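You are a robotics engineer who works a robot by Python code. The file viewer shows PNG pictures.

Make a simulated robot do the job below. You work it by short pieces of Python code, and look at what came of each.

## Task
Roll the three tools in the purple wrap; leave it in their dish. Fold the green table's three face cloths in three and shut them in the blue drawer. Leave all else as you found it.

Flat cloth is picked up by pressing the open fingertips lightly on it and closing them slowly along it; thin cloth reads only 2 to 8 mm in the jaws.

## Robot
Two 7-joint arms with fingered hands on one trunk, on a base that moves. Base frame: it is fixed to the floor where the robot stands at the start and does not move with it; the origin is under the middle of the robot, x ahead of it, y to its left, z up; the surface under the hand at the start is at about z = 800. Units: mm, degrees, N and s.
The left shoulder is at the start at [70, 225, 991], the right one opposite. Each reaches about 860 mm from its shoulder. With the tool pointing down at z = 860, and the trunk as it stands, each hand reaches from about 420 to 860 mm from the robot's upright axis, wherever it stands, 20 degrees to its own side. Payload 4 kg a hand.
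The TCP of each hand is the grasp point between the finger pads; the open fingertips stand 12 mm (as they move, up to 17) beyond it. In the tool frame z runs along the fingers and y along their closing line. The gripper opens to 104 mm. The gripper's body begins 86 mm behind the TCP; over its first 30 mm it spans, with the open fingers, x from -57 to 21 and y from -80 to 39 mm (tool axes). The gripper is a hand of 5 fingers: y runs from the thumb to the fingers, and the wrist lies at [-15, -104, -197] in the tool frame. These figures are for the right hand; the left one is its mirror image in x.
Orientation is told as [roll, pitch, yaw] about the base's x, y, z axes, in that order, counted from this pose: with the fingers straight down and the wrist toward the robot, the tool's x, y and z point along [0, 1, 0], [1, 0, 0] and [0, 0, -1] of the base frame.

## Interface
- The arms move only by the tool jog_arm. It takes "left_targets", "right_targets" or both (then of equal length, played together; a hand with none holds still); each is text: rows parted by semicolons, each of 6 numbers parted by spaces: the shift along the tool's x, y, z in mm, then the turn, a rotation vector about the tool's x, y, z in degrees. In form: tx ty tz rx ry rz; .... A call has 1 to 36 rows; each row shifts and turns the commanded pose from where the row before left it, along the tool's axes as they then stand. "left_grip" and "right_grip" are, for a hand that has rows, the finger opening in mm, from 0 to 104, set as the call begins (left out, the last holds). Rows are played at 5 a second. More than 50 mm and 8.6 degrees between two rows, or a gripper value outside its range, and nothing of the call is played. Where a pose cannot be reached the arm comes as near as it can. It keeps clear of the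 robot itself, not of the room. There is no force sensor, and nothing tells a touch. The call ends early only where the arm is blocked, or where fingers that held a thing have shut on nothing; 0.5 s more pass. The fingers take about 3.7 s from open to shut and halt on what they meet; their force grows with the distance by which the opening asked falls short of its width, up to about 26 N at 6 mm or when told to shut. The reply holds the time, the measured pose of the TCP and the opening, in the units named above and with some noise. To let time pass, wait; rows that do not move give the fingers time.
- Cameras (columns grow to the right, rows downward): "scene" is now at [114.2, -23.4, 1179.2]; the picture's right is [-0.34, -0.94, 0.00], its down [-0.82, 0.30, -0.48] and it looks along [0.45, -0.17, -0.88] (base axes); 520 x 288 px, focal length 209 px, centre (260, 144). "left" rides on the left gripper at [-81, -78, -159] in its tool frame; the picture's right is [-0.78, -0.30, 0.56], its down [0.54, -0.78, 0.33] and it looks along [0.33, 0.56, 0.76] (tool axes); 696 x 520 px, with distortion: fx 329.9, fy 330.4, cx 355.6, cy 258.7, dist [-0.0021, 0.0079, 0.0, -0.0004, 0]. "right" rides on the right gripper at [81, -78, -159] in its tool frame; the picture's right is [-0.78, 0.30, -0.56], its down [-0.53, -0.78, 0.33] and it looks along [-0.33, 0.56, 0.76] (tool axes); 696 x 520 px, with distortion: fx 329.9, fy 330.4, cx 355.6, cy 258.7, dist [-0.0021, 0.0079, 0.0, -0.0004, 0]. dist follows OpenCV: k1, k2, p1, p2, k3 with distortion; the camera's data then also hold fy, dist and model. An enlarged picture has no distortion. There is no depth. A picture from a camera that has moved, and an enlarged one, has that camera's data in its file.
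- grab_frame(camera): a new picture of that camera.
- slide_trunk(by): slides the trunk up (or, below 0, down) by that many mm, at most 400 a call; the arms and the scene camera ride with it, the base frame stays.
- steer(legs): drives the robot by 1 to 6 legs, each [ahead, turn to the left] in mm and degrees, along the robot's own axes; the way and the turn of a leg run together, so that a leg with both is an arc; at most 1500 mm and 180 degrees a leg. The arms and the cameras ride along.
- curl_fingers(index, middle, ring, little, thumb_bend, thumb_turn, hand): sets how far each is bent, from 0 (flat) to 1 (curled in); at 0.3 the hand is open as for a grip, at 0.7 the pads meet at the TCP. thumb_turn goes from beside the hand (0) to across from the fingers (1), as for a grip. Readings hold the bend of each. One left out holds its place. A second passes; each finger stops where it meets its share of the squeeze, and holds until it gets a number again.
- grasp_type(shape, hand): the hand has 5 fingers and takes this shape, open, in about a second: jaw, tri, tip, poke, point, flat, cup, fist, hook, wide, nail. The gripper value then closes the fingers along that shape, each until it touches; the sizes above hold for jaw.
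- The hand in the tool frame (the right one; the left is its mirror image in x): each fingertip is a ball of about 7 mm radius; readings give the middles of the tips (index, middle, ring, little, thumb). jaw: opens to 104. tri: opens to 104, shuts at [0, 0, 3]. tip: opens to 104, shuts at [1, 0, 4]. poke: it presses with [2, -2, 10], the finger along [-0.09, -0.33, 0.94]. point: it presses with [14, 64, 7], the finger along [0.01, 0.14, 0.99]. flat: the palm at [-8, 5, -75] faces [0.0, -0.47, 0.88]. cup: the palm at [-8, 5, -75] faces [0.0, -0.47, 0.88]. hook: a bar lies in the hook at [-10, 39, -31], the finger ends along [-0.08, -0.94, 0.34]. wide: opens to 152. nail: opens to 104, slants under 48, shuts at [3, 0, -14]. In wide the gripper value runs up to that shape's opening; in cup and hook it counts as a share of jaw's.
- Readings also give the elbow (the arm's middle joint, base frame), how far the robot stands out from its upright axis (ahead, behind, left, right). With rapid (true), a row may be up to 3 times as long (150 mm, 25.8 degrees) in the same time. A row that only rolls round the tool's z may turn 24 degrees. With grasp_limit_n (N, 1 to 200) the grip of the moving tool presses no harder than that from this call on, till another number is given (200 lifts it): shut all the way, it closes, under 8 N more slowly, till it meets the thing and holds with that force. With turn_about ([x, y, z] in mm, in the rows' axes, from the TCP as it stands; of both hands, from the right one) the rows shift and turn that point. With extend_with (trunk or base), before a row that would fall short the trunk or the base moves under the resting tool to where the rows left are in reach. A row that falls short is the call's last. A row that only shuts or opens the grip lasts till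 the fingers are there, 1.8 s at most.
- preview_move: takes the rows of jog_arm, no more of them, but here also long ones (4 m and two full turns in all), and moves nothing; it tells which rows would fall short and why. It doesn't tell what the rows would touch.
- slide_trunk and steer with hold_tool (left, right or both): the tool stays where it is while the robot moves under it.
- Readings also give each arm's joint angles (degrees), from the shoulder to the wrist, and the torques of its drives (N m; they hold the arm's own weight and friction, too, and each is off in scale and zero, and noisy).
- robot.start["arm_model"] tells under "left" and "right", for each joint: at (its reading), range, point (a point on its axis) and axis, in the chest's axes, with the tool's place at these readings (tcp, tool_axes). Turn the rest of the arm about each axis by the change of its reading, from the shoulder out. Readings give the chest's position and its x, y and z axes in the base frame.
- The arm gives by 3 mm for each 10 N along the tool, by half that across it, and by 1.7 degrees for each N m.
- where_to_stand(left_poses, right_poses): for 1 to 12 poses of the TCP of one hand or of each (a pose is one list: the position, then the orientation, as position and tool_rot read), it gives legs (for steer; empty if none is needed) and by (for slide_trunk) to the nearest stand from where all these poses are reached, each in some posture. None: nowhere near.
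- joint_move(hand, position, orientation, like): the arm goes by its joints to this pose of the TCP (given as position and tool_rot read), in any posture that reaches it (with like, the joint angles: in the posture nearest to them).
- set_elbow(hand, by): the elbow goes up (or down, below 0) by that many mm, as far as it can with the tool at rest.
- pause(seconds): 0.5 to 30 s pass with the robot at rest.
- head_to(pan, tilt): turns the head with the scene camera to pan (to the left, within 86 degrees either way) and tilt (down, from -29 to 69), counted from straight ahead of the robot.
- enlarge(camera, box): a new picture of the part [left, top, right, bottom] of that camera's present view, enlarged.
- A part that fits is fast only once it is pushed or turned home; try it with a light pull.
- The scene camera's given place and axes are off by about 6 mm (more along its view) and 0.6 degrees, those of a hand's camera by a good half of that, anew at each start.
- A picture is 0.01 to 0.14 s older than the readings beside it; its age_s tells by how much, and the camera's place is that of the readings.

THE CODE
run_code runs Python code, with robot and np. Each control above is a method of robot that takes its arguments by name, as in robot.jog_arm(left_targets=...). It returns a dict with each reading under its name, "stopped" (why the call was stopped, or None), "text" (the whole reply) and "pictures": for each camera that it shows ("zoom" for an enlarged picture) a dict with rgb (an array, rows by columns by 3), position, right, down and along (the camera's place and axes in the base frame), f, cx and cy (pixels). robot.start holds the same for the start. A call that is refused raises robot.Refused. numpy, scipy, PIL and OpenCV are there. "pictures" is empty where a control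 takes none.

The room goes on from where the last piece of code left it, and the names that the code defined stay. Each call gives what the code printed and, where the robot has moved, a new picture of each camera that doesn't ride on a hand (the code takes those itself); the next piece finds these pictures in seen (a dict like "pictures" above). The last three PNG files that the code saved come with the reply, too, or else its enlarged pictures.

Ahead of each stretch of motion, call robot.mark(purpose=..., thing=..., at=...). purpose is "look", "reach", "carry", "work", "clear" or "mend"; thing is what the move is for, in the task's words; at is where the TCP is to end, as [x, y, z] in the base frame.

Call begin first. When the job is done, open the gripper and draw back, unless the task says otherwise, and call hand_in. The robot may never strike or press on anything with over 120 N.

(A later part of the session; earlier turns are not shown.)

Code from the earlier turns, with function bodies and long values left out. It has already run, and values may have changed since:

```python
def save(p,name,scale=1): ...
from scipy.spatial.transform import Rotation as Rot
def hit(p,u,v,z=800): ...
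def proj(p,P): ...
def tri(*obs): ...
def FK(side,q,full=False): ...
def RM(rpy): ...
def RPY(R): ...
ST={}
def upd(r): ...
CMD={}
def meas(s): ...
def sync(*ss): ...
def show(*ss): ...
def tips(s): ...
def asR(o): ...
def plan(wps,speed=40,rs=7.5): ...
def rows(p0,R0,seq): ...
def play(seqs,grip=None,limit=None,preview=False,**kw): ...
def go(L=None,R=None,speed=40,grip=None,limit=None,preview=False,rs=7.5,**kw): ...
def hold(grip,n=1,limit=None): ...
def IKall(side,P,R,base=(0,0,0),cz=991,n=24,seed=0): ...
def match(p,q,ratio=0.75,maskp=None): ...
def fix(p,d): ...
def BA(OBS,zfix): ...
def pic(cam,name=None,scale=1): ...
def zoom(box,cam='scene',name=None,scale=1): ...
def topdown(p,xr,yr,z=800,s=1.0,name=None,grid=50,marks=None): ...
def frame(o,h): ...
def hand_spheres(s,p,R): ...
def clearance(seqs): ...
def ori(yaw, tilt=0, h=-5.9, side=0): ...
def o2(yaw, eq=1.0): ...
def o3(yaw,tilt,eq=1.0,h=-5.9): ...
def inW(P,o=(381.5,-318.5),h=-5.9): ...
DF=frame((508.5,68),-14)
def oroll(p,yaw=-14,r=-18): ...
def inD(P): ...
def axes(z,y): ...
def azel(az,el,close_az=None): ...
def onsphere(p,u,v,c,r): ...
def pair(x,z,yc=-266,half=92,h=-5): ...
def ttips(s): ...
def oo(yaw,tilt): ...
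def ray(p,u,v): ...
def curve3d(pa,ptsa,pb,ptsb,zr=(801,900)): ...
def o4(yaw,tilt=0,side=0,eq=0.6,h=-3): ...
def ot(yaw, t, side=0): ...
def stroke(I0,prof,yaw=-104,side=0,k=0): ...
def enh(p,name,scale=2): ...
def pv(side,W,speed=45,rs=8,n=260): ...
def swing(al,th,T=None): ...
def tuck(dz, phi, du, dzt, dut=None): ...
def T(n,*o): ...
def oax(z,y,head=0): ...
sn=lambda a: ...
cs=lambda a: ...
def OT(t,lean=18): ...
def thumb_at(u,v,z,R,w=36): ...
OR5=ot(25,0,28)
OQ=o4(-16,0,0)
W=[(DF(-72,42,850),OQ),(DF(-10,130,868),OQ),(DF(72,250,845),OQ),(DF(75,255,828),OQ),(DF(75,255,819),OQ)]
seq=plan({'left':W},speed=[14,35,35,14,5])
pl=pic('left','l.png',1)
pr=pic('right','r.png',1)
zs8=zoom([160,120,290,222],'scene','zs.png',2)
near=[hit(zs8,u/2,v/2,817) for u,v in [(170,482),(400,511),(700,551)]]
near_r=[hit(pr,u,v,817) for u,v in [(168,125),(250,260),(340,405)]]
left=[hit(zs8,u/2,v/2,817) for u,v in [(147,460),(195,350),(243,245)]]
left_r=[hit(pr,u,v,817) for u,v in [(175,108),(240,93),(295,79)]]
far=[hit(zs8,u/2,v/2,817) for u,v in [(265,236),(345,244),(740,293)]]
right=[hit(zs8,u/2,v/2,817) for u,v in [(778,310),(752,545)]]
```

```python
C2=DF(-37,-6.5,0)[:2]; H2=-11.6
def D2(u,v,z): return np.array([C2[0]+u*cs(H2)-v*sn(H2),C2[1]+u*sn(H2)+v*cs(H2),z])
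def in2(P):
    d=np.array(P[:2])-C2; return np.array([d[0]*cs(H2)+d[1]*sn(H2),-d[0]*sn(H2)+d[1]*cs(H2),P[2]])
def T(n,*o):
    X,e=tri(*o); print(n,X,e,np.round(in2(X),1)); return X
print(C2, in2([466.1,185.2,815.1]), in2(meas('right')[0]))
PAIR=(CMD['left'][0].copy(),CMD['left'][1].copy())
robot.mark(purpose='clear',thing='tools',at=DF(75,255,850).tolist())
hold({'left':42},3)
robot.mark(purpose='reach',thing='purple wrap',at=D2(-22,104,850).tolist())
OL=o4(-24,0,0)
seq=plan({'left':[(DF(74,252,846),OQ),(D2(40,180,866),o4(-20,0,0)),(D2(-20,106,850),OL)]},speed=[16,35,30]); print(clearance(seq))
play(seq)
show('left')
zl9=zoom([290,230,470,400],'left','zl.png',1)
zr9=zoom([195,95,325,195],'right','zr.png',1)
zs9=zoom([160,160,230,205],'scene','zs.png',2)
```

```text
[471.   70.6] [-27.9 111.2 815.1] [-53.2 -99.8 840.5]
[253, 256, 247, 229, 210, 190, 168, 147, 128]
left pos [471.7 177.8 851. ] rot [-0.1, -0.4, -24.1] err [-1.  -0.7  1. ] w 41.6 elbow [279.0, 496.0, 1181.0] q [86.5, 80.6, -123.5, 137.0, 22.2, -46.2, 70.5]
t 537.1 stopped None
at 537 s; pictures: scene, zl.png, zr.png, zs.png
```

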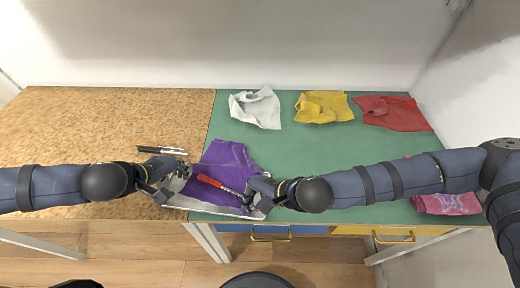

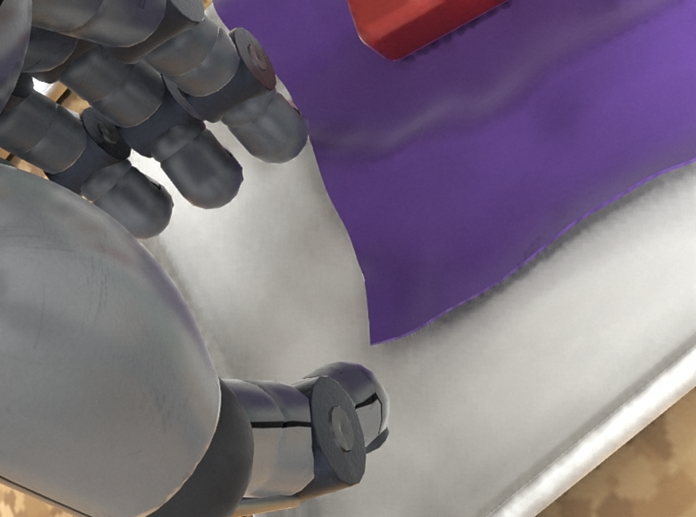

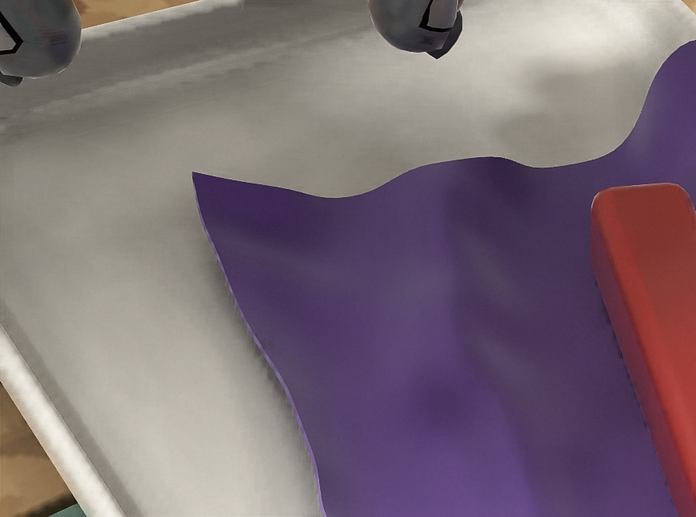

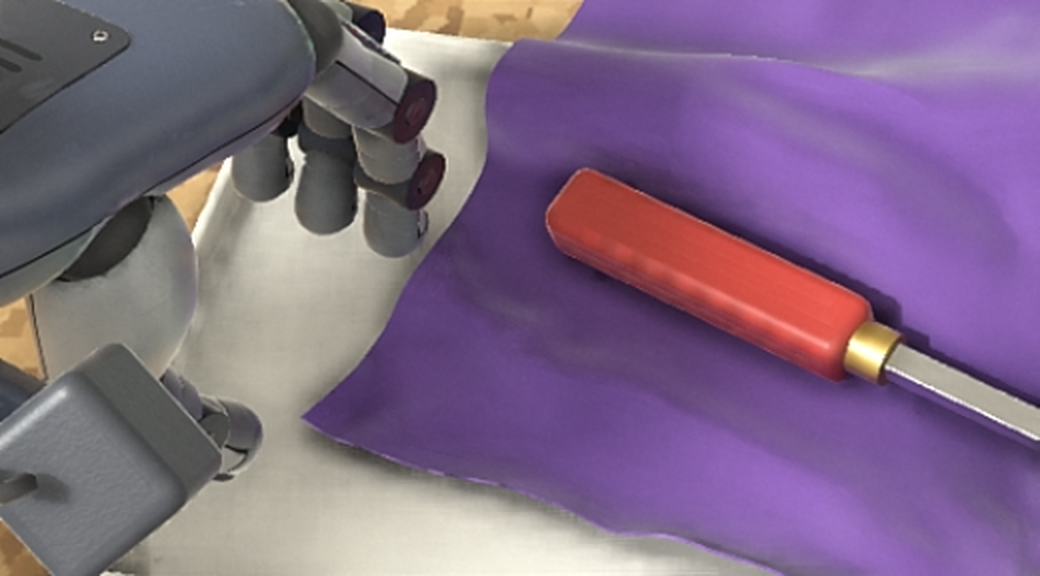

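```python
T('corner',(zl9,370,344),(zr9,192,172),(zs9,151,208.5))
print('left edge'); P=curve3d(zr9,[(240,180),(290,191),(340,197),(390,180),(440,162),(490,156),(540,167)],zl9,[(370,344),(367,305),(362,268),(348,232),(328,195),(310,145),(300,110)],zr=(800,830)); print([np.round(in2(p),0) for p in P])
print('near edge'); P=curve3d(zr9,[(200,215),(222,270),(250,330),(285,390),(308,450)],zl9,[(370,344),(410,333),(440,316),(490,293),(540,252),(590,215),(640,190),(696,160)],zr=(800,830)); print([np.round(in2(p),0) for p in P])
```

```text
corner [466.2 186.7 814.1] [0.2, 0.1, 0.3] [-28.1 112.7 814.1]
left edge
(240, 180) [472.4 182.1 812.5] 0.5
(290, 191) [479.4 178.  809.5] 0.6
(340, 197) [487.8 175.4 806. ] 0.6
(390, 180) [495.8 171.1 808.5] 0.6
(440, 162) [504.1 167.  811. ] 0.3
(490, 156) [512.4 163.  811. ] 0.9
(540, 167) [522.6 160.8 805.5] 0.8
[array([-21., 109., 812.]), array([-13., 107., 810.]), array([ -5., 106., 806.]), array([  4., 103., 808.]), array([ 13., 101., 811.]), array([ 22.,  99., 811.]), array([ 32.,  99., 806.])]
near edge
(200, 215) [462.5 180.3 811. ] 0.4
(222, 270) [458.7 169.9 808. ] 0.3
(250, 330) [457.6 162.8 800.5] 0.3
(285, 390) [449.6 141.9 806.5] 1.0
(308, 450) [443.2 127.6 808. ] 0.5
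[array([-30., 106., 811.]), array([-32.,  95., 808.]), array([-32.,  88., 800.]), array([-35.,  65., 806.]), array([-39.,  50., 808.])]
at 537 s; pictures: none, as the robot has not moved
```

```python
OK_=o4(-66,0,3)
W=[(D2(-20,101,832),OK_),(D2(-20,101,822),OK_),(D2(-20,101,815.6),OK_)]
seq=plan({'left':W},speed=[14,10,5]); print(clearance(seq))
robot.mark(purpose='reach',thing='purple wrap',at=W[-1][0].tolist())
play(seq,grip={'left':40})
show('left'); print([np.round(in2(t),1) for t in tips('left')])
zl9=zoom([290,230,470,400],'left','zl.png',1)
zr9=zoom([195,95,325,195],'right','zr.png',1)
```

```text
[138, 147, 141, 136, 131, 127, 128, 128]
left pos [470.9 172.8 817.5] rot [1.2, 1.9, -65.8] err [-0.8 -0.8  1.9] w 39.8 elbow [295.0, 489.0, 1179.0] q [85.9, 77.6, -122.8, 122.5, 71.9, -25.2, -9.1]
t 539.0 stopped None
[array([ -9.6,  75. , 811.8]), array([  3.9,  84.6, 812.9]), array([ 18.8,  94.2, 817.6]), array([ 30.5, 100. , 829.6]), array([-38. , 122.3, 815.6])]
at 539 s; pictures: scene, zl.png, zr.png
```

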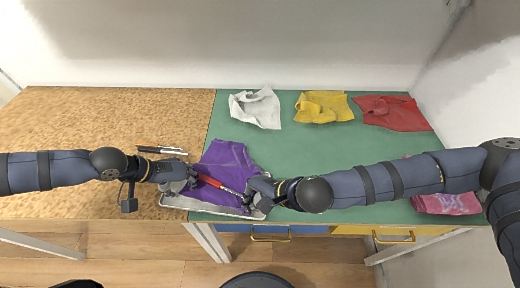

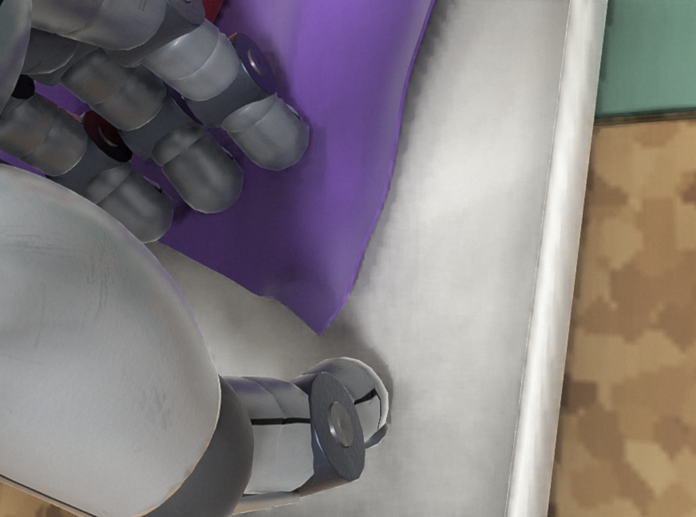

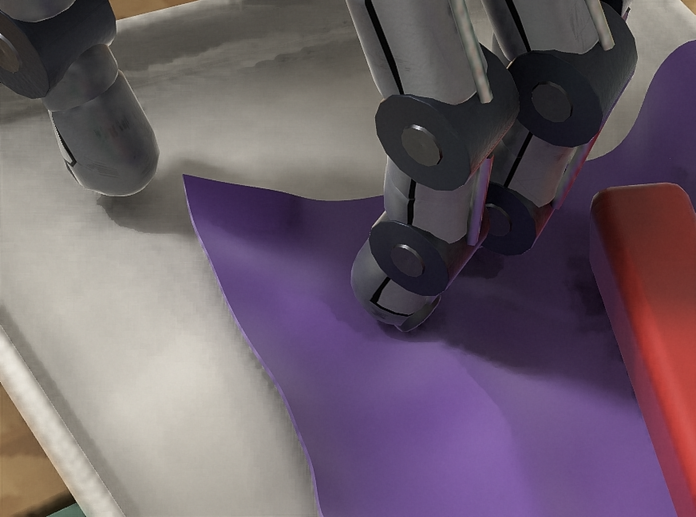

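```python
OK2=OK_@Rot.from_euler('x',-4.6,degrees=True).as_matrix()
go(L=[(D2(-20,101.5,814.2),OK2)],speed=3,rs=2.5)
show('left'); print([np.round(in2(t),1) for t in tips('left')])
tt=tips('left')
if tt[4][2]<812.8:
    hold({'left':0},9,14)
    show('left'); t=np.array(ttips('left')); print(np.linalg.norm(t[0]-t[4]).round(1))
zl9=zoom([290,230,470,400],'left','zl.png',1)
zr9=zoom([195,95,325,195],'right','zr.png',1)
```

```text
left pos [470.6 173.4 817.4] rot [1.1, -2.2, -65.9] err [-1.2 -0.7  3.2] w 40.1 elbow [284.0, 494.0, 1179.0] q [85.1, 79.6, -123.6, 121.9, 77.4, -19.9, -16.6]
t 539.9 stopped None
[array([ -9. ,  75.5, 814.9]), array([  3.6,  84.8, 814.8]), array([ 18.4,  94.7, 819.4]), array([ 29.5, 101.3, 831.5]), array([-38.3, 122.7, 813.5])]
at 540 s; pictures: scene, zl.png, zr.png
```

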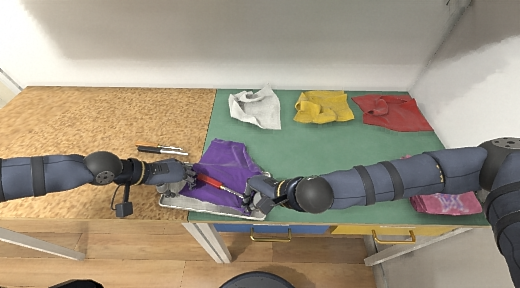

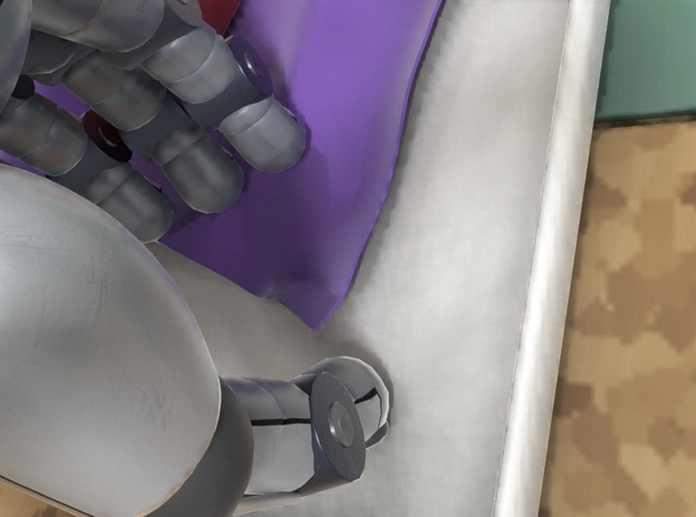

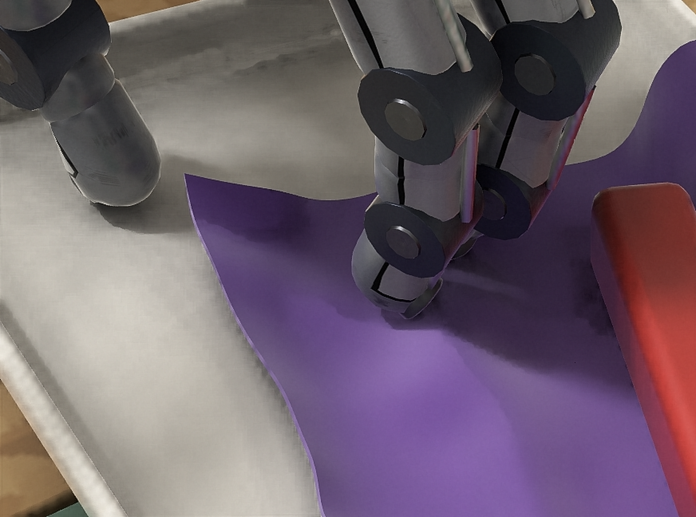

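```python
OK2=OK_@Rot.from_euler('x',-2.0,degrees=True).as_matrix()
seq=plan({'left':[(D2(-20,101.5,815.2),OK2)]},speed=3,rs=2.5)
play(seq); show('left'); print([np.round(in2(t),1) for t in tips('left')])
hold({'left':0},9,14)
show('left'); t=np.array(ttips('left')); print(np.linalg.norm(t[0]-t[4]).round(1))
zl9=zoom([290,230,470,400],'left','zl.png',1)
zr9=zoom([195,95,325,195],'right','zr.png',1)
```

```text
left pos [471.2 173.8 816.6] rot [1.1, -0.1, -65.9] err [-0.6 -0.3  1.4] w 40.1 elbow [289.0, 491.0, 1178.0] q [85.3, 78.6, -123.0, 122.1, 74.4, -22.7, -12.6]
t 540.8 stopped None
[array([ -9.5,  75.5, 812.1]), array([  4.1,  85.4, 813. ]), array([ 18.9,  95.1, 817.6]), array([ 30.3, 101.3, 829.6]), array([-37.1, 123.2, 813.3])]
left pos [471.1 173.6 816.9] rot [1.1, -0.1, -65.9] err [-0.7 -0.5  1.7] w 0.0 elbow [289.0, 491.0, 1178.0] q [85.3, 78.6, -122.9, 122.2, 74.3, -22.7, -12.5]
t 544.5 stopped None
14.8
at 545 s; pictures: scene, zl.png, zr.png
```

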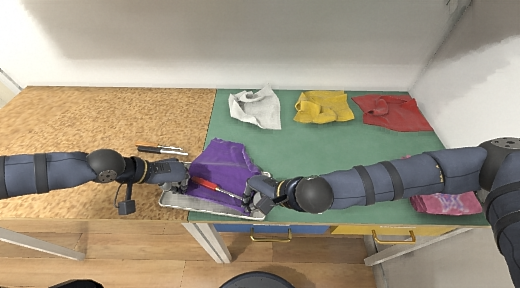

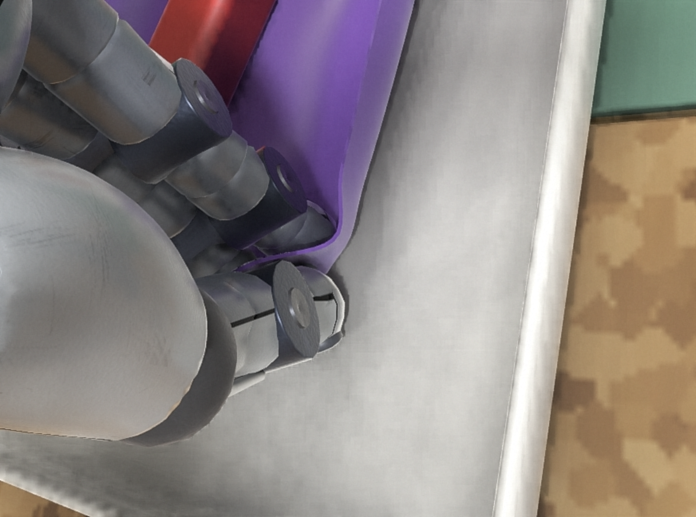

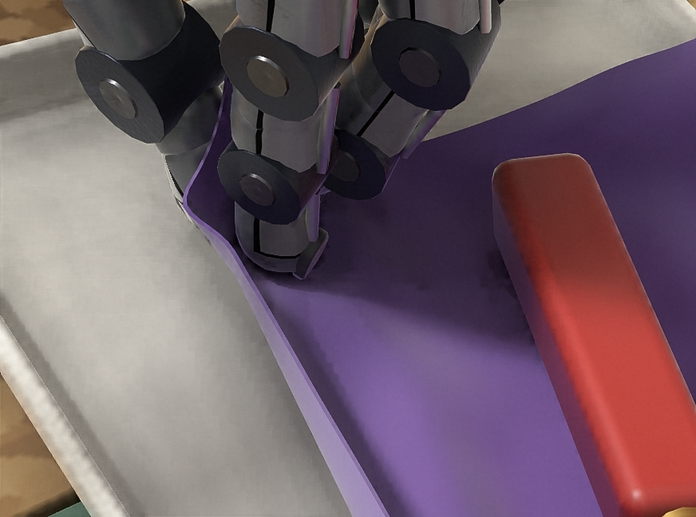

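```python
WL=[(D2(-30,102,828),OK2),(D2(-60,103,833),OK2),(D2(-84,103,832),OK2)]
WR=[(D2(-55,-101,841),OR5),(D2(-70,-104,843),OR5),(D2(-86,-106,843),OR5)]
seq=plan({'left':WL,'right':WR},speed=[8,10,8]); print(clearance(seq)); play(seq,preview=True)
robot.mark(purpose='work',thing='purple wrap',at=WL[-1][0].tolist())
play(seq)
show('left','right')
pl=pic('left','l.png',1); pr=pic('right','r.png',1); zs8=zoom([150,125,290,230],'scene','zs.png',2)
```

```text
[130, 130, 131, 132, 133, 134, 135, 136, 136]
9 rows: every row is in reach
left fingertips at the last pose, as now bent (base frame): [[407.0, 182.0, 828.0], [418.0, 194.0, 829.0], [434.0, 200.0, 834.0], [448.0, 205.0, 847.0], [406.0, 197.0, 829.0]]
right fingertips at the last pose, as now bent (base frame): [[365.0, -9.0, 843.0], [369.0, -23.0, 834.0], [375.0, -39.0, 831.0], [385.0, -56.0, 835.0], [358.0, -19.0, 840.0]]
left pos [408.3 187.8 833.8] rot [1.2, -0.1, -65.8] err [-1.2 -0.6  1.8] w 0.0 elbow [224.0, 512.0, 1184.0] q [83.3, 90.5, -122.9, 133.4, 66.8, -25.5, -11.4]
right pos [364.6 -16.1 844.1] rot [27.8, 0.2, 24.9] err [-0.9 -0.2  1.1] w 0.0 elbow [324.0, -456.0, 1089.0] q [69.8, 31.9, -111.4, 129.1, -161.5, 46.1, -81.8]
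t 546.8 stopped None
at 547 s; pictures: scene, l.png, r.png, zs.png
```

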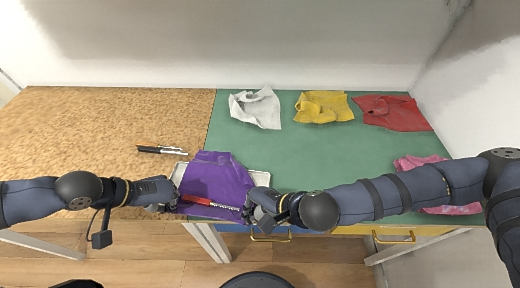

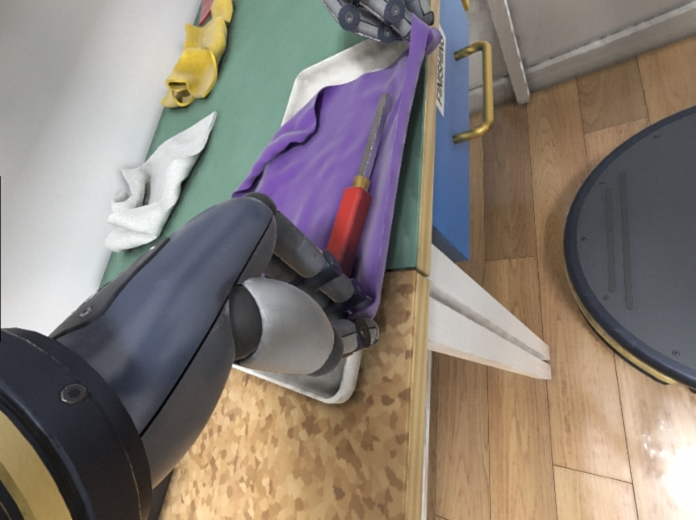

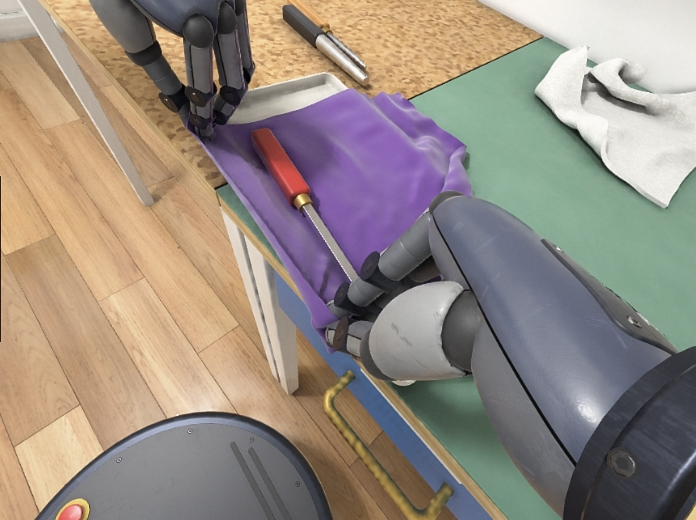

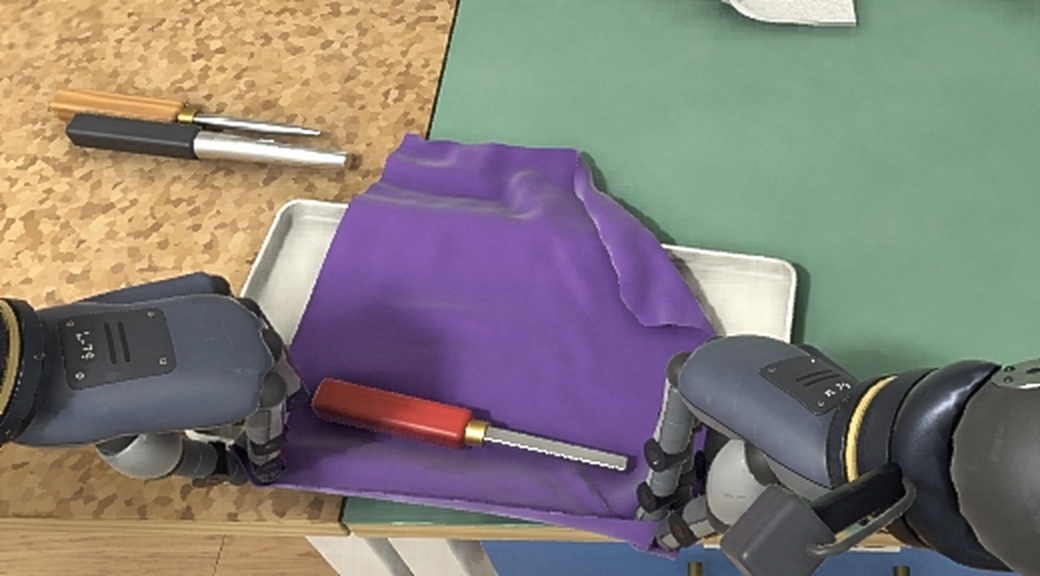

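```python
T('red butt top',(pr,261,131),(zs8,161,194))
T('red neck top',(pr,298,192),(zs8,234,210),(pl,355,189))
T('red tip',(pl,386,95),(zs8,313,231))
T('FL corner',(pr,381,92),(zs8,203,67))
T('FR corner(folded)',(pl,316,131),(zs8,320,162))
T('far diag end',(pr,466,147),(zs8,290,75),(pl,232,194))
T('right diag end',(pl,318,90),(zs8,358,167))
print('left edge at far rim',np.round(in2(hit(zs8,175,102,818)),0))
for n,(u,v) in [('black butt',(35,61)),('black neck',(97,68)),('black tip',(173,79)),('wood butt',(27,48)),('wood neck',(90,54)),('wood tip',(160,66))]: print(n,np.round(inD(hit(zs8,u,v,816 if 'tip' not in n else 809)),0))
print('dish', [np.round(in2(hit(zs8,u/2,v/2,817))[:2],0) for u,v in [(300,200),(785,258),(797,275)]])
```

```text
red butt top [451.1 166.  819. ] [1.1, 1.1] [-38.7  89.4 819. ]
red neck top [426.1  87.8 821. ] [2.5, 2.5, 0.3] [-47.5   7.8 821. ]
red tip [402.5   4.8 816.8] [0.3, 0.3] [-53.9 -78.3 816.8]
FL corner [621.3 150.  805.9] [9.6, 9.6] [131.2 108.  805.9]
FR corner(folded) [483.8  -3.  811. ] [0.6, 0.6] [ 27.3 -69.6 811. ]
far diag end [602.1  31.8 814. ] [2.6, 1.6, 1.3] [136.2 -11.7 814. ]
right diag end [474.4 -44.1 819.1] [4.0, 4.0] [  26.4 -111.7  819.1]
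left edge at far rim [ 77. 115. 818.]
black butt [ 63. 310. 816.]
black neck [ 67. 228. 816.]
black tip [ 73. 132. 809.]
wood butt [ 81. 331. 816.]
wood neck [ 86. 247. 816.]
wood tip [ 89. 156. 809.]
dish [array([ 77., 146.]), array([  77., -146.]), array([  67., -154.])]
at 547 s; pictures: none, as the robot has not moved
```

```python
robot.mark(purpose='clear',thing='purple wrap',at=D2(-86,112,865).tolist())
hold({'left':24},3)
pP,RP=PAIR
pg=pP+np.array([0,0,-3.2])
robot.mark(purpose='reach',thing='tools',at=pg.tolist())
W=[(D2(-86,110,860),OK2),(D2(20,200,875),o4(-40,0,0)),(pg+[0,0,28],RP)]
seq=plan({'left':W},speed=[16,35,30]); print(clearance(seq))
play(seq,grip={'left':44})
show('left')
zl9=zoom([270,200,520,420],'left','zl.png',1)
zs8=zoom([150,125,290,230],'scene','zs.png',2)
print([np.round(inD(t),1) for t in tips('left')])
```

```text
[140, 147, 168, 199, 237, 262, 263, 264, 266, 269]
left pos [642.2 297.5 844.1] rot [-0.1, -0.6, -16.0] err [-0.8  0.2  0.3] w 42.1 elbow [308.0, 483.0, 1184.0] q [87.8, 75.4, -115.7, 99.6, 60.2, -28.8, 36.8]
t 550.9 stopped None
[array([102.7, 247.8, 840.3]), array([103. , 265.2, 840.5]), array([104. , 281.2, 844.3]), array([106.4, 296. , 856.6]), array([ 44.1, 256.1, 840.7])]
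at 551 s; pictures: scene, zl.png, zs.png
```

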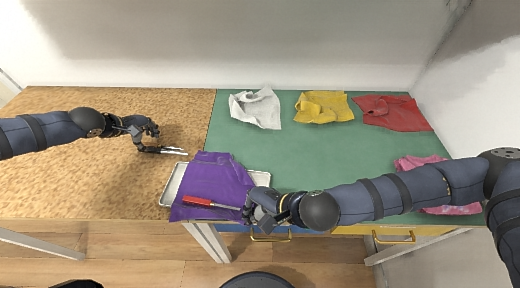

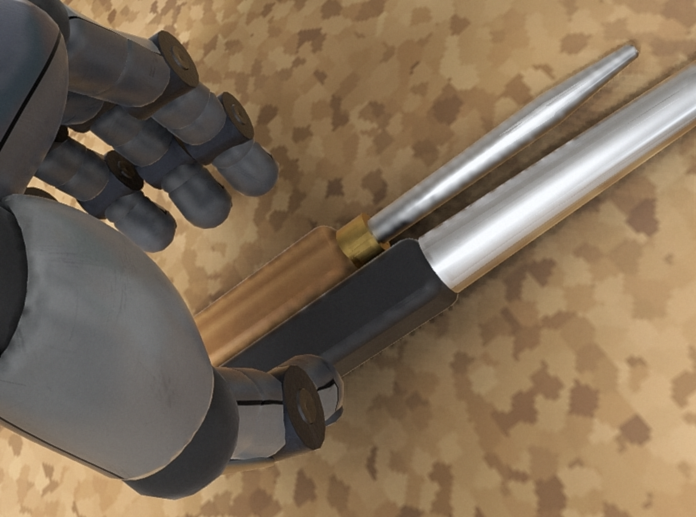

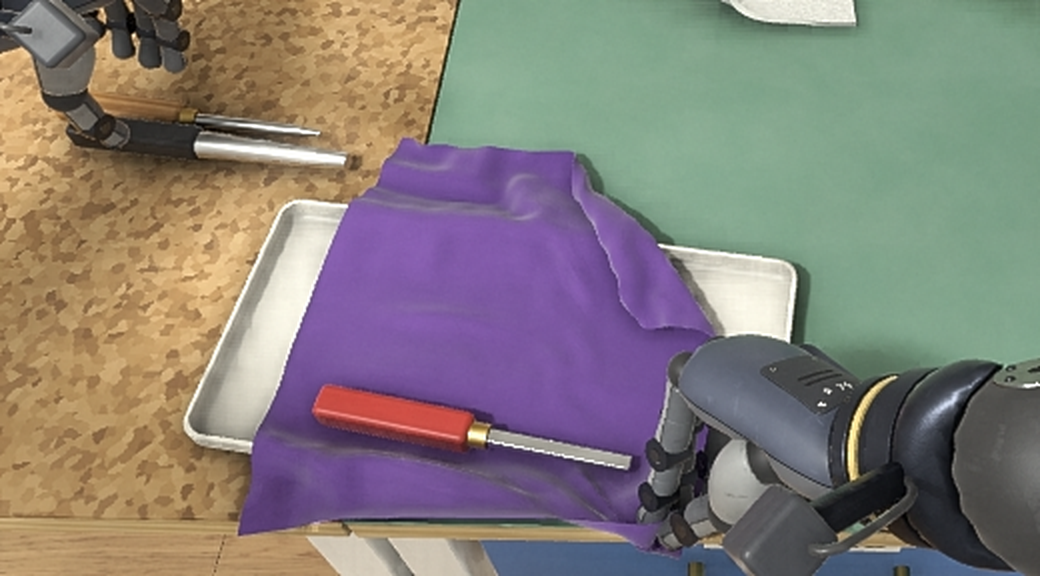

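```python
go(L=[(pg+[0,0,8],RP),(pg,RP)],speed=[12,5])
show('left')
e=meas('left')[0]-CMD['left'][0]
if abs(e[2])<1.8:
    hold({'left':0},5,20); show('left')
pr=pic('right','r.png',1)
zr9=zoom([150,70,390,330],'right','zr.png',2)
zs9=zoom([165,160,260,228],'scene','zs.png',2)
```

```text
left pos [642.2 297.1 816.1] rot [-0.2, -0.5, -16.0] err [-0.8 -0.2  0.3] w 42.1 elbow [317.0, 477.0, 1175.0] q [83.5, 73.4, -115.5, 97.0, 56.0, -25.4, 40.8]
t 552.1 stopped None
left pos [642.1 297.3 815.9] rot [-0.2, -0.5, -16.0] err [-0.9  0.   0.1] w 29.5 elbow [317.0, 477.0, 1175.0] q [83.5, 73.4, -115.6, 97.0, 55.9, -25.4, 40.9]
t 558.1 stopped None
at 559 s; pictures: scene, r.png, zr.png, zs.png
```

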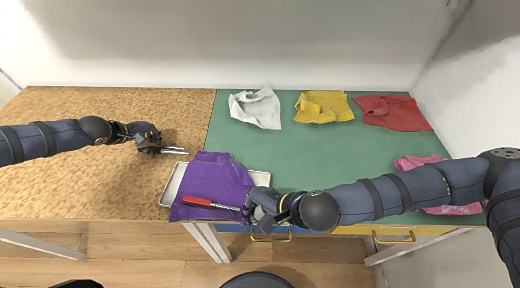

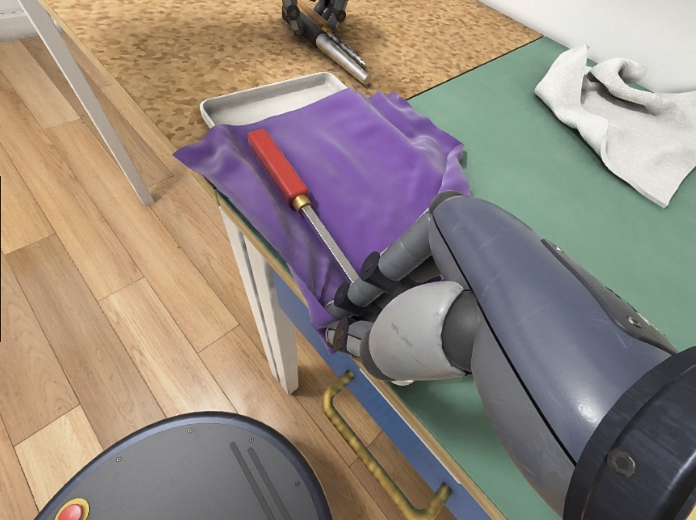

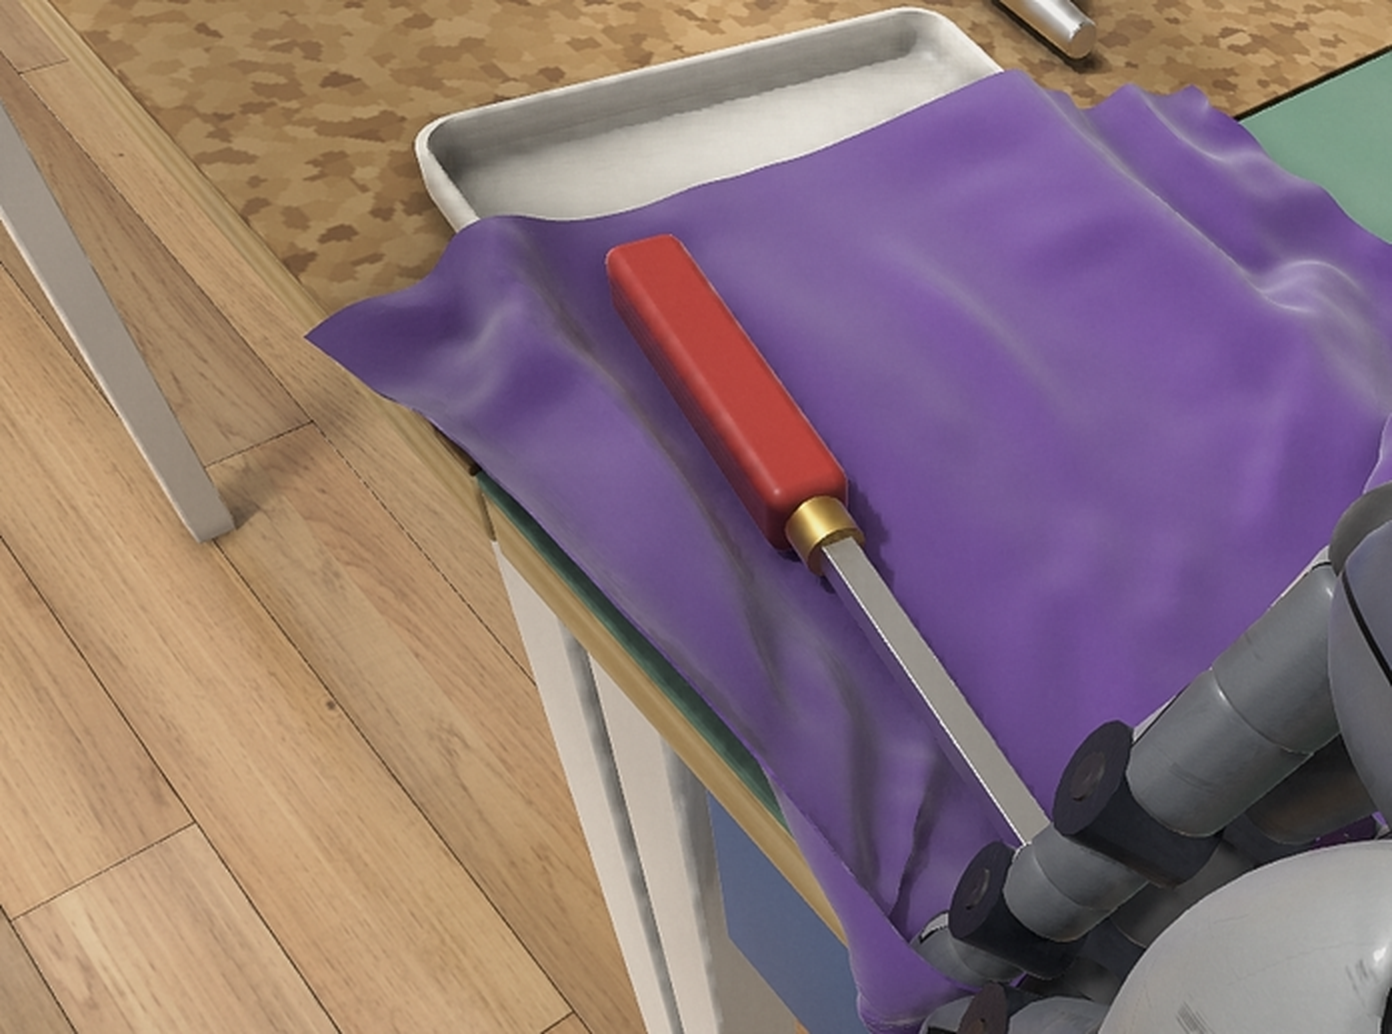

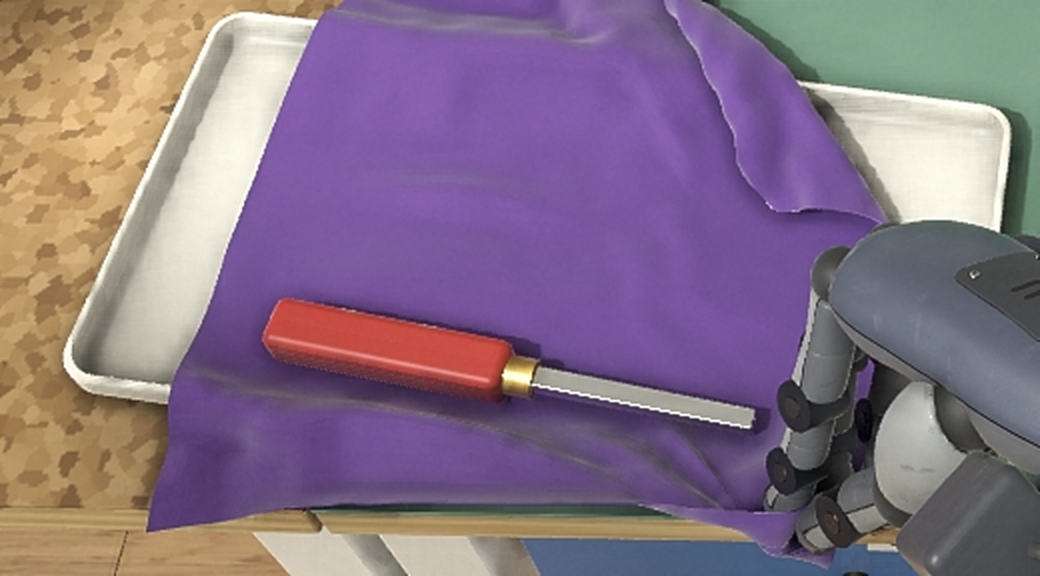

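```python
def T2(n,*o): return T(n,*[(p,u/2,v/2) for p,u,v in o])
T2('NL corner',(zr9,305,337),(zs9,146,531))
T2('left edge on rim',(zr9,490,215),(zs9,178,372))
T2('red butt far top',(zr9,672,236),(zs9,284,298))
T2('red butt near top',(zr9,610,255),(zs9,264,338))
T2('red neck near top',(zr9,778,495),(zs9,497,377))
T2('red neck far top',(zr9,842,470),(zs9,508,342))
T2('left edge far rim',(zr9,1015,70),(zs9,325,10))
print([np.round(in2(hit(zs9,u/2,v/2,z)),0) for u,v,z in [(300,508,805),(450,504,808),(650,505,815),(775,210,811),(885,222,808)]])
```

```text
NL corner [382.2 201.6 803.9] [0.0, 0.0] [-113.3  110.4  803.9]
left edge on rim [429.1 196.1 817.7] [1.0, 1.0] [-66.3 114.5 817.7]
red butt far top [453.3 163.8 820.2] [0.3, 0.3] [-36.1  87.7 820.2]
red butt near top [440.  169.  818.1] [0.3, 0.3] [-50.2  90.1 818.1]
red neck near top [418.   87.9 823. ] [1.1, 1.1] [-55.4   6.2 823. ]
red neck far top [431.1  85.  822.9] [0.2, 0.2] [-42.    6.  822.9]
left edge far rim [574.8 168.5 815.7] [1.1, 1.1] [ 82.  116.7 815.7]
[array([-100.,   63.,  805.]), array([-93.,  14., 808.]), array([-86., -52., 815.]), array([ 25., -72., 811.]), array([  27., -112.,  808.])]
at 559 s; pictures: none, as the robot has not moved
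```

```python
OQ=o4(-16,0,0)
W=[(pg+[0,0,22],RP),(D2(70,160,860),OQ),(D2(6,30,848),OQ),(D2(4.5,25,831),OQ)]
seq=plan({'left':W},speed=[12,32,30,10]); print(clearance(seq))
robot.mark(purpose='carry',thing='tools',at=D2(4.5,25,821).tolist())
play(seq)
show('left')
pl=pic('left','l.png',1); pr=pic('right','r.png',1); zs8=zoom([165,150,280,228],'scene','zs.png',2)
```

```text
[263, 266, 252, 224, 191, 163, 133, 105, 84, 67, 63, 56]
left pos [479.2  93.7 831.7] rot [-0.1, -0.4, -16.0] err [-1.3 -0.5  0.7] w 28.3 elbow [376.0, 429.0, 1136.0] q [73.0, 58.9, -111.7, 134.5, 17.2, -67.2, 90.7]
t 562.1 stopped None
at 563 s; pictures: scene, l.png, r.png, zs.png
```

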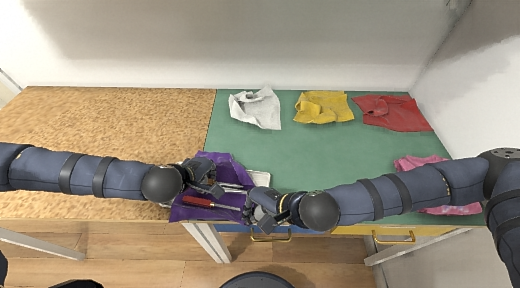

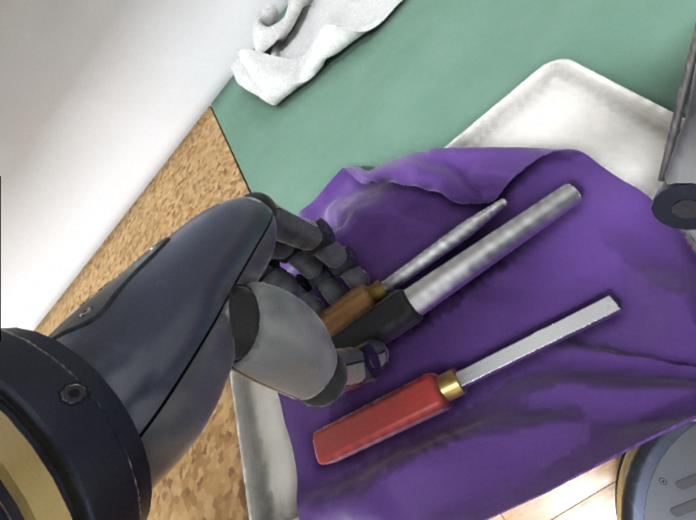

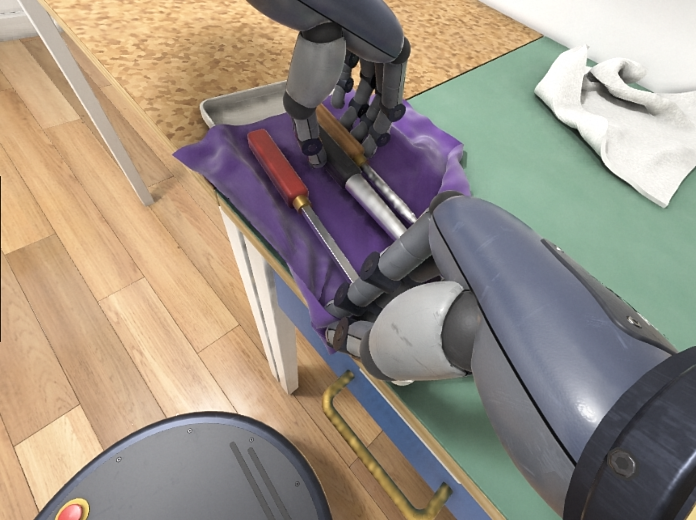

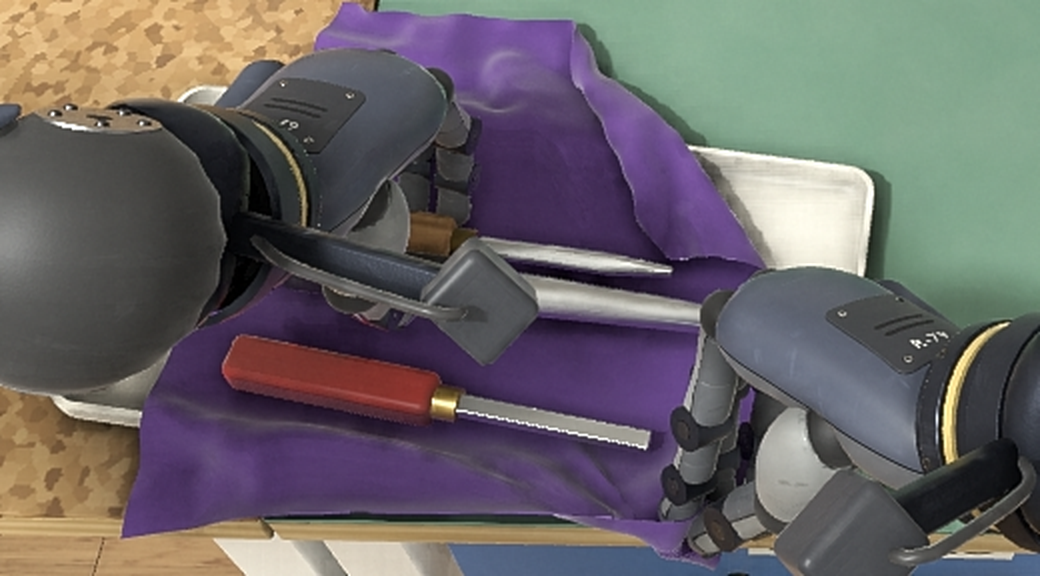

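```python
go(L=[(D2(4.5,23,820.3),OQ)],speed=5)
show('left')
robot.mark(purpose='clear',thing='tools',at=D2(2,30,852).tolist())
hold({'left':40},3)
robot.mark(purpose='reach',thing='purple wrap',at=D2(-96,108,845).tolist())
W=[(D2(3,26,850),OQ),(D2(-50,80,862),o4(-45,0,0)),(D2(-92,110,850),OK2)]
seq=plan({'left':W},speed=[14,30,25]); print(clearance(seq))
play(seq)
show('left')
zl9=zoom([270,200,500,420],'left','zl.png',1)
zr9=zoom([150,90,330,230],'right','zr.png',1)
zs8=zoom([160,140,280,228],'scene','zs.png',2)
```

```text
left pos [478.9  92.  820.9] rot [-0.1, -0.4, -16.0] err [-1.2 -0.3  0.6] w 28.4 elbow [378.0, 426.0, 1129.0] q [71.3, 58.0, -111.9, 133.2, 15.4, -66.8, 91.5]
t 565.6 stopped None
[59, 60, 68, 87, 114, 129, 134, 139, 145]
left pos [402.  196.5 852. ] rot [1.3, 0.2, -65.9] err [-1.  -0.4  2. ] w 39.1 elbow [200.0, 516.0, 1187.0] q [84.7, 95.0, -120.7, 135.8, 72.6, -29.3, -17.1]
t 569.1 stopped None
at 569 s; pictures: scene, zl.png, zr.png, zs.png
```

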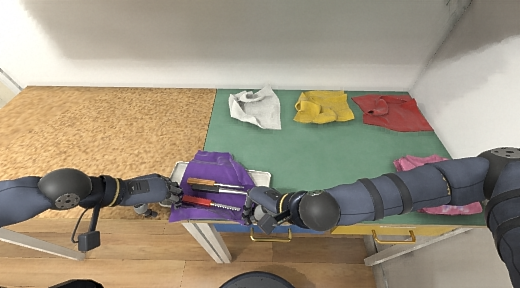

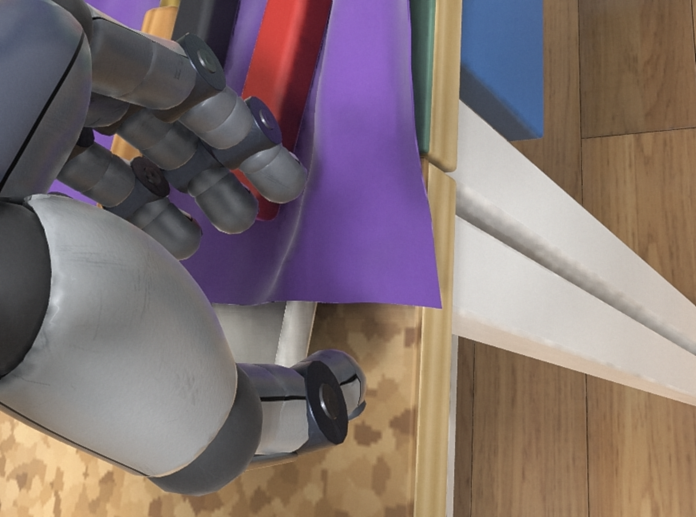

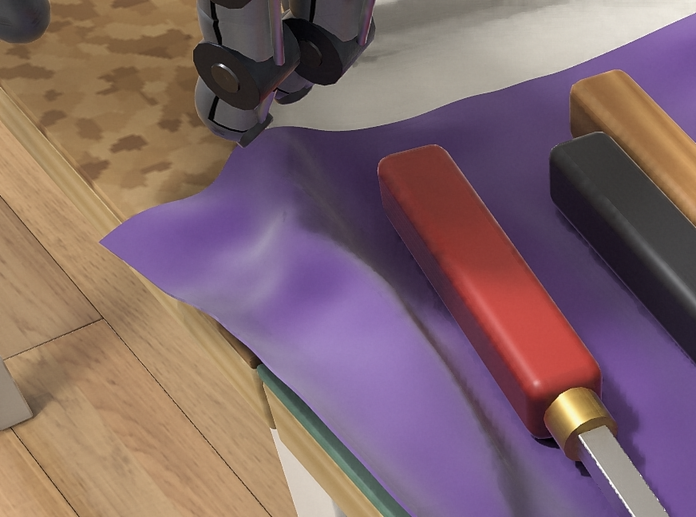

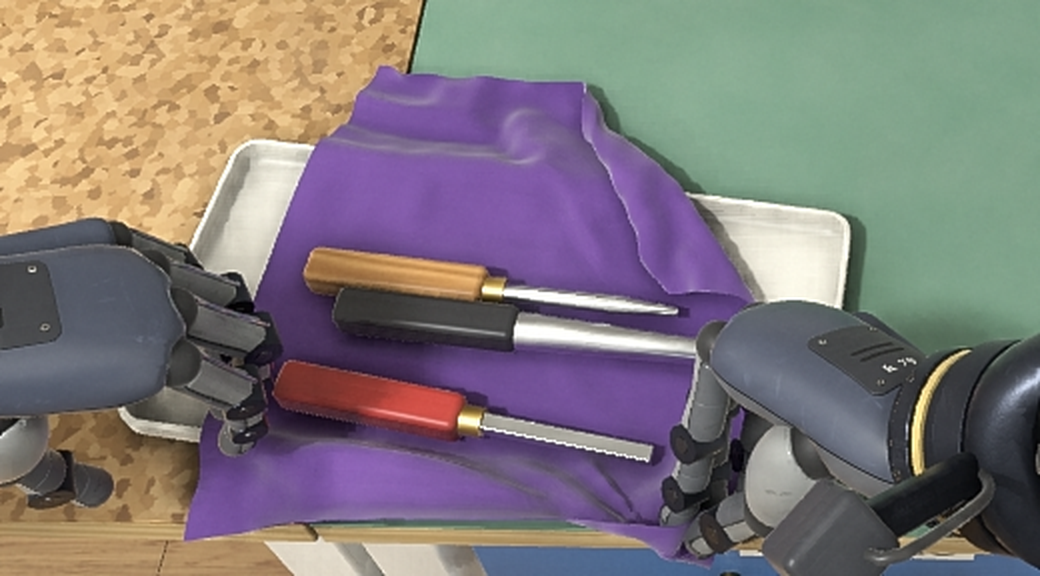

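```python
T('NL corner',(zl9,441,307),(zr9,99,242),(zs8,92,270))
print('left edge'); P=curve3d(zr9,[(135,215),(170,203),(205,190),(228,160)],zl9,[(441,307),(400,304),(360,303),(320,302),(280,301),(240,304)],zr=(798,830)); print([np.round(in2(p),0) for p in P])
print('near edge'); P=curve3d(zr9,[(130,266),(170,295),(215,320),(260,360),(330,435)],zl9,[(441,307),(436,255),(428,200),(418,160),(413,100),(409,0)],zr=(798,830)); print([np.round(in2(p),0) for p in P])
T('table corner',(zl9,422,157),(zr9,256,368),(zs8,156,263))
print('table edge',[np.round(in2(hit(zl9,u,v,800.5)),0) for u,v in [(420,320),(417,420),(415,510),(432,10)]])
OF=ot(-14,16,0)
print(np.round(OF,2))
pv('left',[(D2(-104,102,830),OF),(D2(-104,102,808),OF)])
```

```text
NL corner [381.9 199.5 805.6] [0.7, 0.7, 0.6] [-113.2  108.3  805.6]
left edge
(135, 215) [391.1 198.3 808.5] 0.5
(170, 203) [399.7 197.8 808. ] 0.8
(205, 190) [408.5 196.9 808. ] 0.5
(228, 160) [416.1 196.9 813. ] 0.4
[array([-104.,  109.,  808.]), array([-95., 110., 808.]), array([-87., 111., 808.]), array([-79., 113., 813.])]
near edge
(130, 266) [385.1 196.2 798. ] 3.3
(170, 295) [386.5 182.4 798. ] 1.7
(215, 320) [387.2 163.7 803.5] 0.0
(260, 360) [376.7 123.  829.5] 5.6
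(330, 435) [379.6 108.2 818. ] 13.2
[array([-109.,  106.,  798.]), array([-105.,   92.,  798.]), array([-101.,   74.,  804.]), array([-103.,   32.,  830.]), array([-97.,  18., 818.])]
table corner [388.4 150.9 797.7] [2.2, 0.8, 1.7] [-97.1  62.  797.7]
table edge [array([-104.,  112.,  800.]), array([-108.,  139.,  800.]), array([-111.,  161.,  800.]), array([-91.,  13., 800.])]
[[ 0.2  0.9  0.3]
 [ 1.  -0.2 -0.1]
 [ 0.   0.3 -1. ]]
8 left hand would fall short: row 5, 6 (row 5: joint 4 at its end (1 is at the shoulder); short by 2.0 mm and 5.0 degrees; another posture of the arm reaches the last pose; with extend_with the robot looks for a place from which the rows are in reach)
at 569 s; pictures: scene
```

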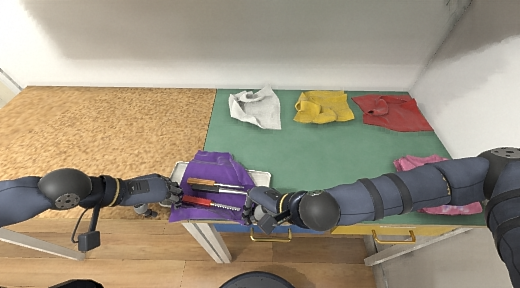

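```python
robot.mark(purpose='reach',thing='purple wrap',at=D2(-106,100,810).tolist())
r=upd(robot.steer(legs=[[-70,0]],hold_tool='both')); print(r['stopped'],ST['robot x, y, heading']); 
show('left','right'); sync('left','right')
OF=ot(-14,16,0)
W=[(D2(-107,101,832),OF),(D2(-107,100,818),OF),(D2(-106.5,100,810.5),OF)]
seq=plan({'left':W},speed=[14,10,5]); print(clearance(seq)); pv('left',W)
```

```text
None [-18.9, -11.6, -9.4]
left pos [402.5 196.8 851.3] rot [1.1, 0.3, -66.0] err [-0.5 -0.1  1.3] w 39.1 elbow [194.0, 513.0, 1184.0] q [85.7, 84.1, -116.4, 125.1, 82.4, -29.8, -19.8]
right pos [366.4 -16.  844. ] rot [27.8, 0.3, 25.4] err [ 0.9 -0.1  1. ] w 0.0 elbow [273.0, -441.0, 1127.0] q [77.8, 30.5, -113.5, 118.0, -150.3, 33.6, -87.4]
t 571.8 stopped None
[147, 151, 154, 157, 160, 162, 151, 142, 145, 147, 148]
8 every row is in reach
at 572 s; pictures: scene
```

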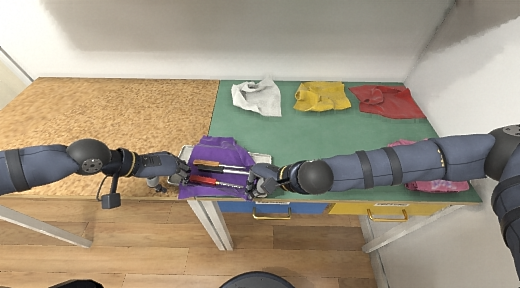

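```python
play(seq,grip={'left':21})
show('left'); print([np.round(in2(t),1) for t in tips('left')])
zl9=zoom([290,240,470,400],'left','zl.png',1)
zr9=zoom([130,90,310,230],'right','zr.png',1)
```

```text
left pos [387.  190.2 810.1] rot [-0.2, -15.9, -14.0] err [ 0.2  0.2 -0.4] w 21.4 elbow [218.0, 500.0, 1144.0] q [62.5, 76.7, -122.7, 136.7, -26.5, -59.7, 107.6]
t 574.4 stopped None
[array([-88.6,  93.9, 810.6]), array([-88.8, 110.3, 811.3]), array([-87.3, 126.8, 814.7]), array([-88.5, 142.2, 826.4]), array([-124.1,  101. ,  802.5])]
at 574 s; pictures: scene, zl.png, zr.png
```

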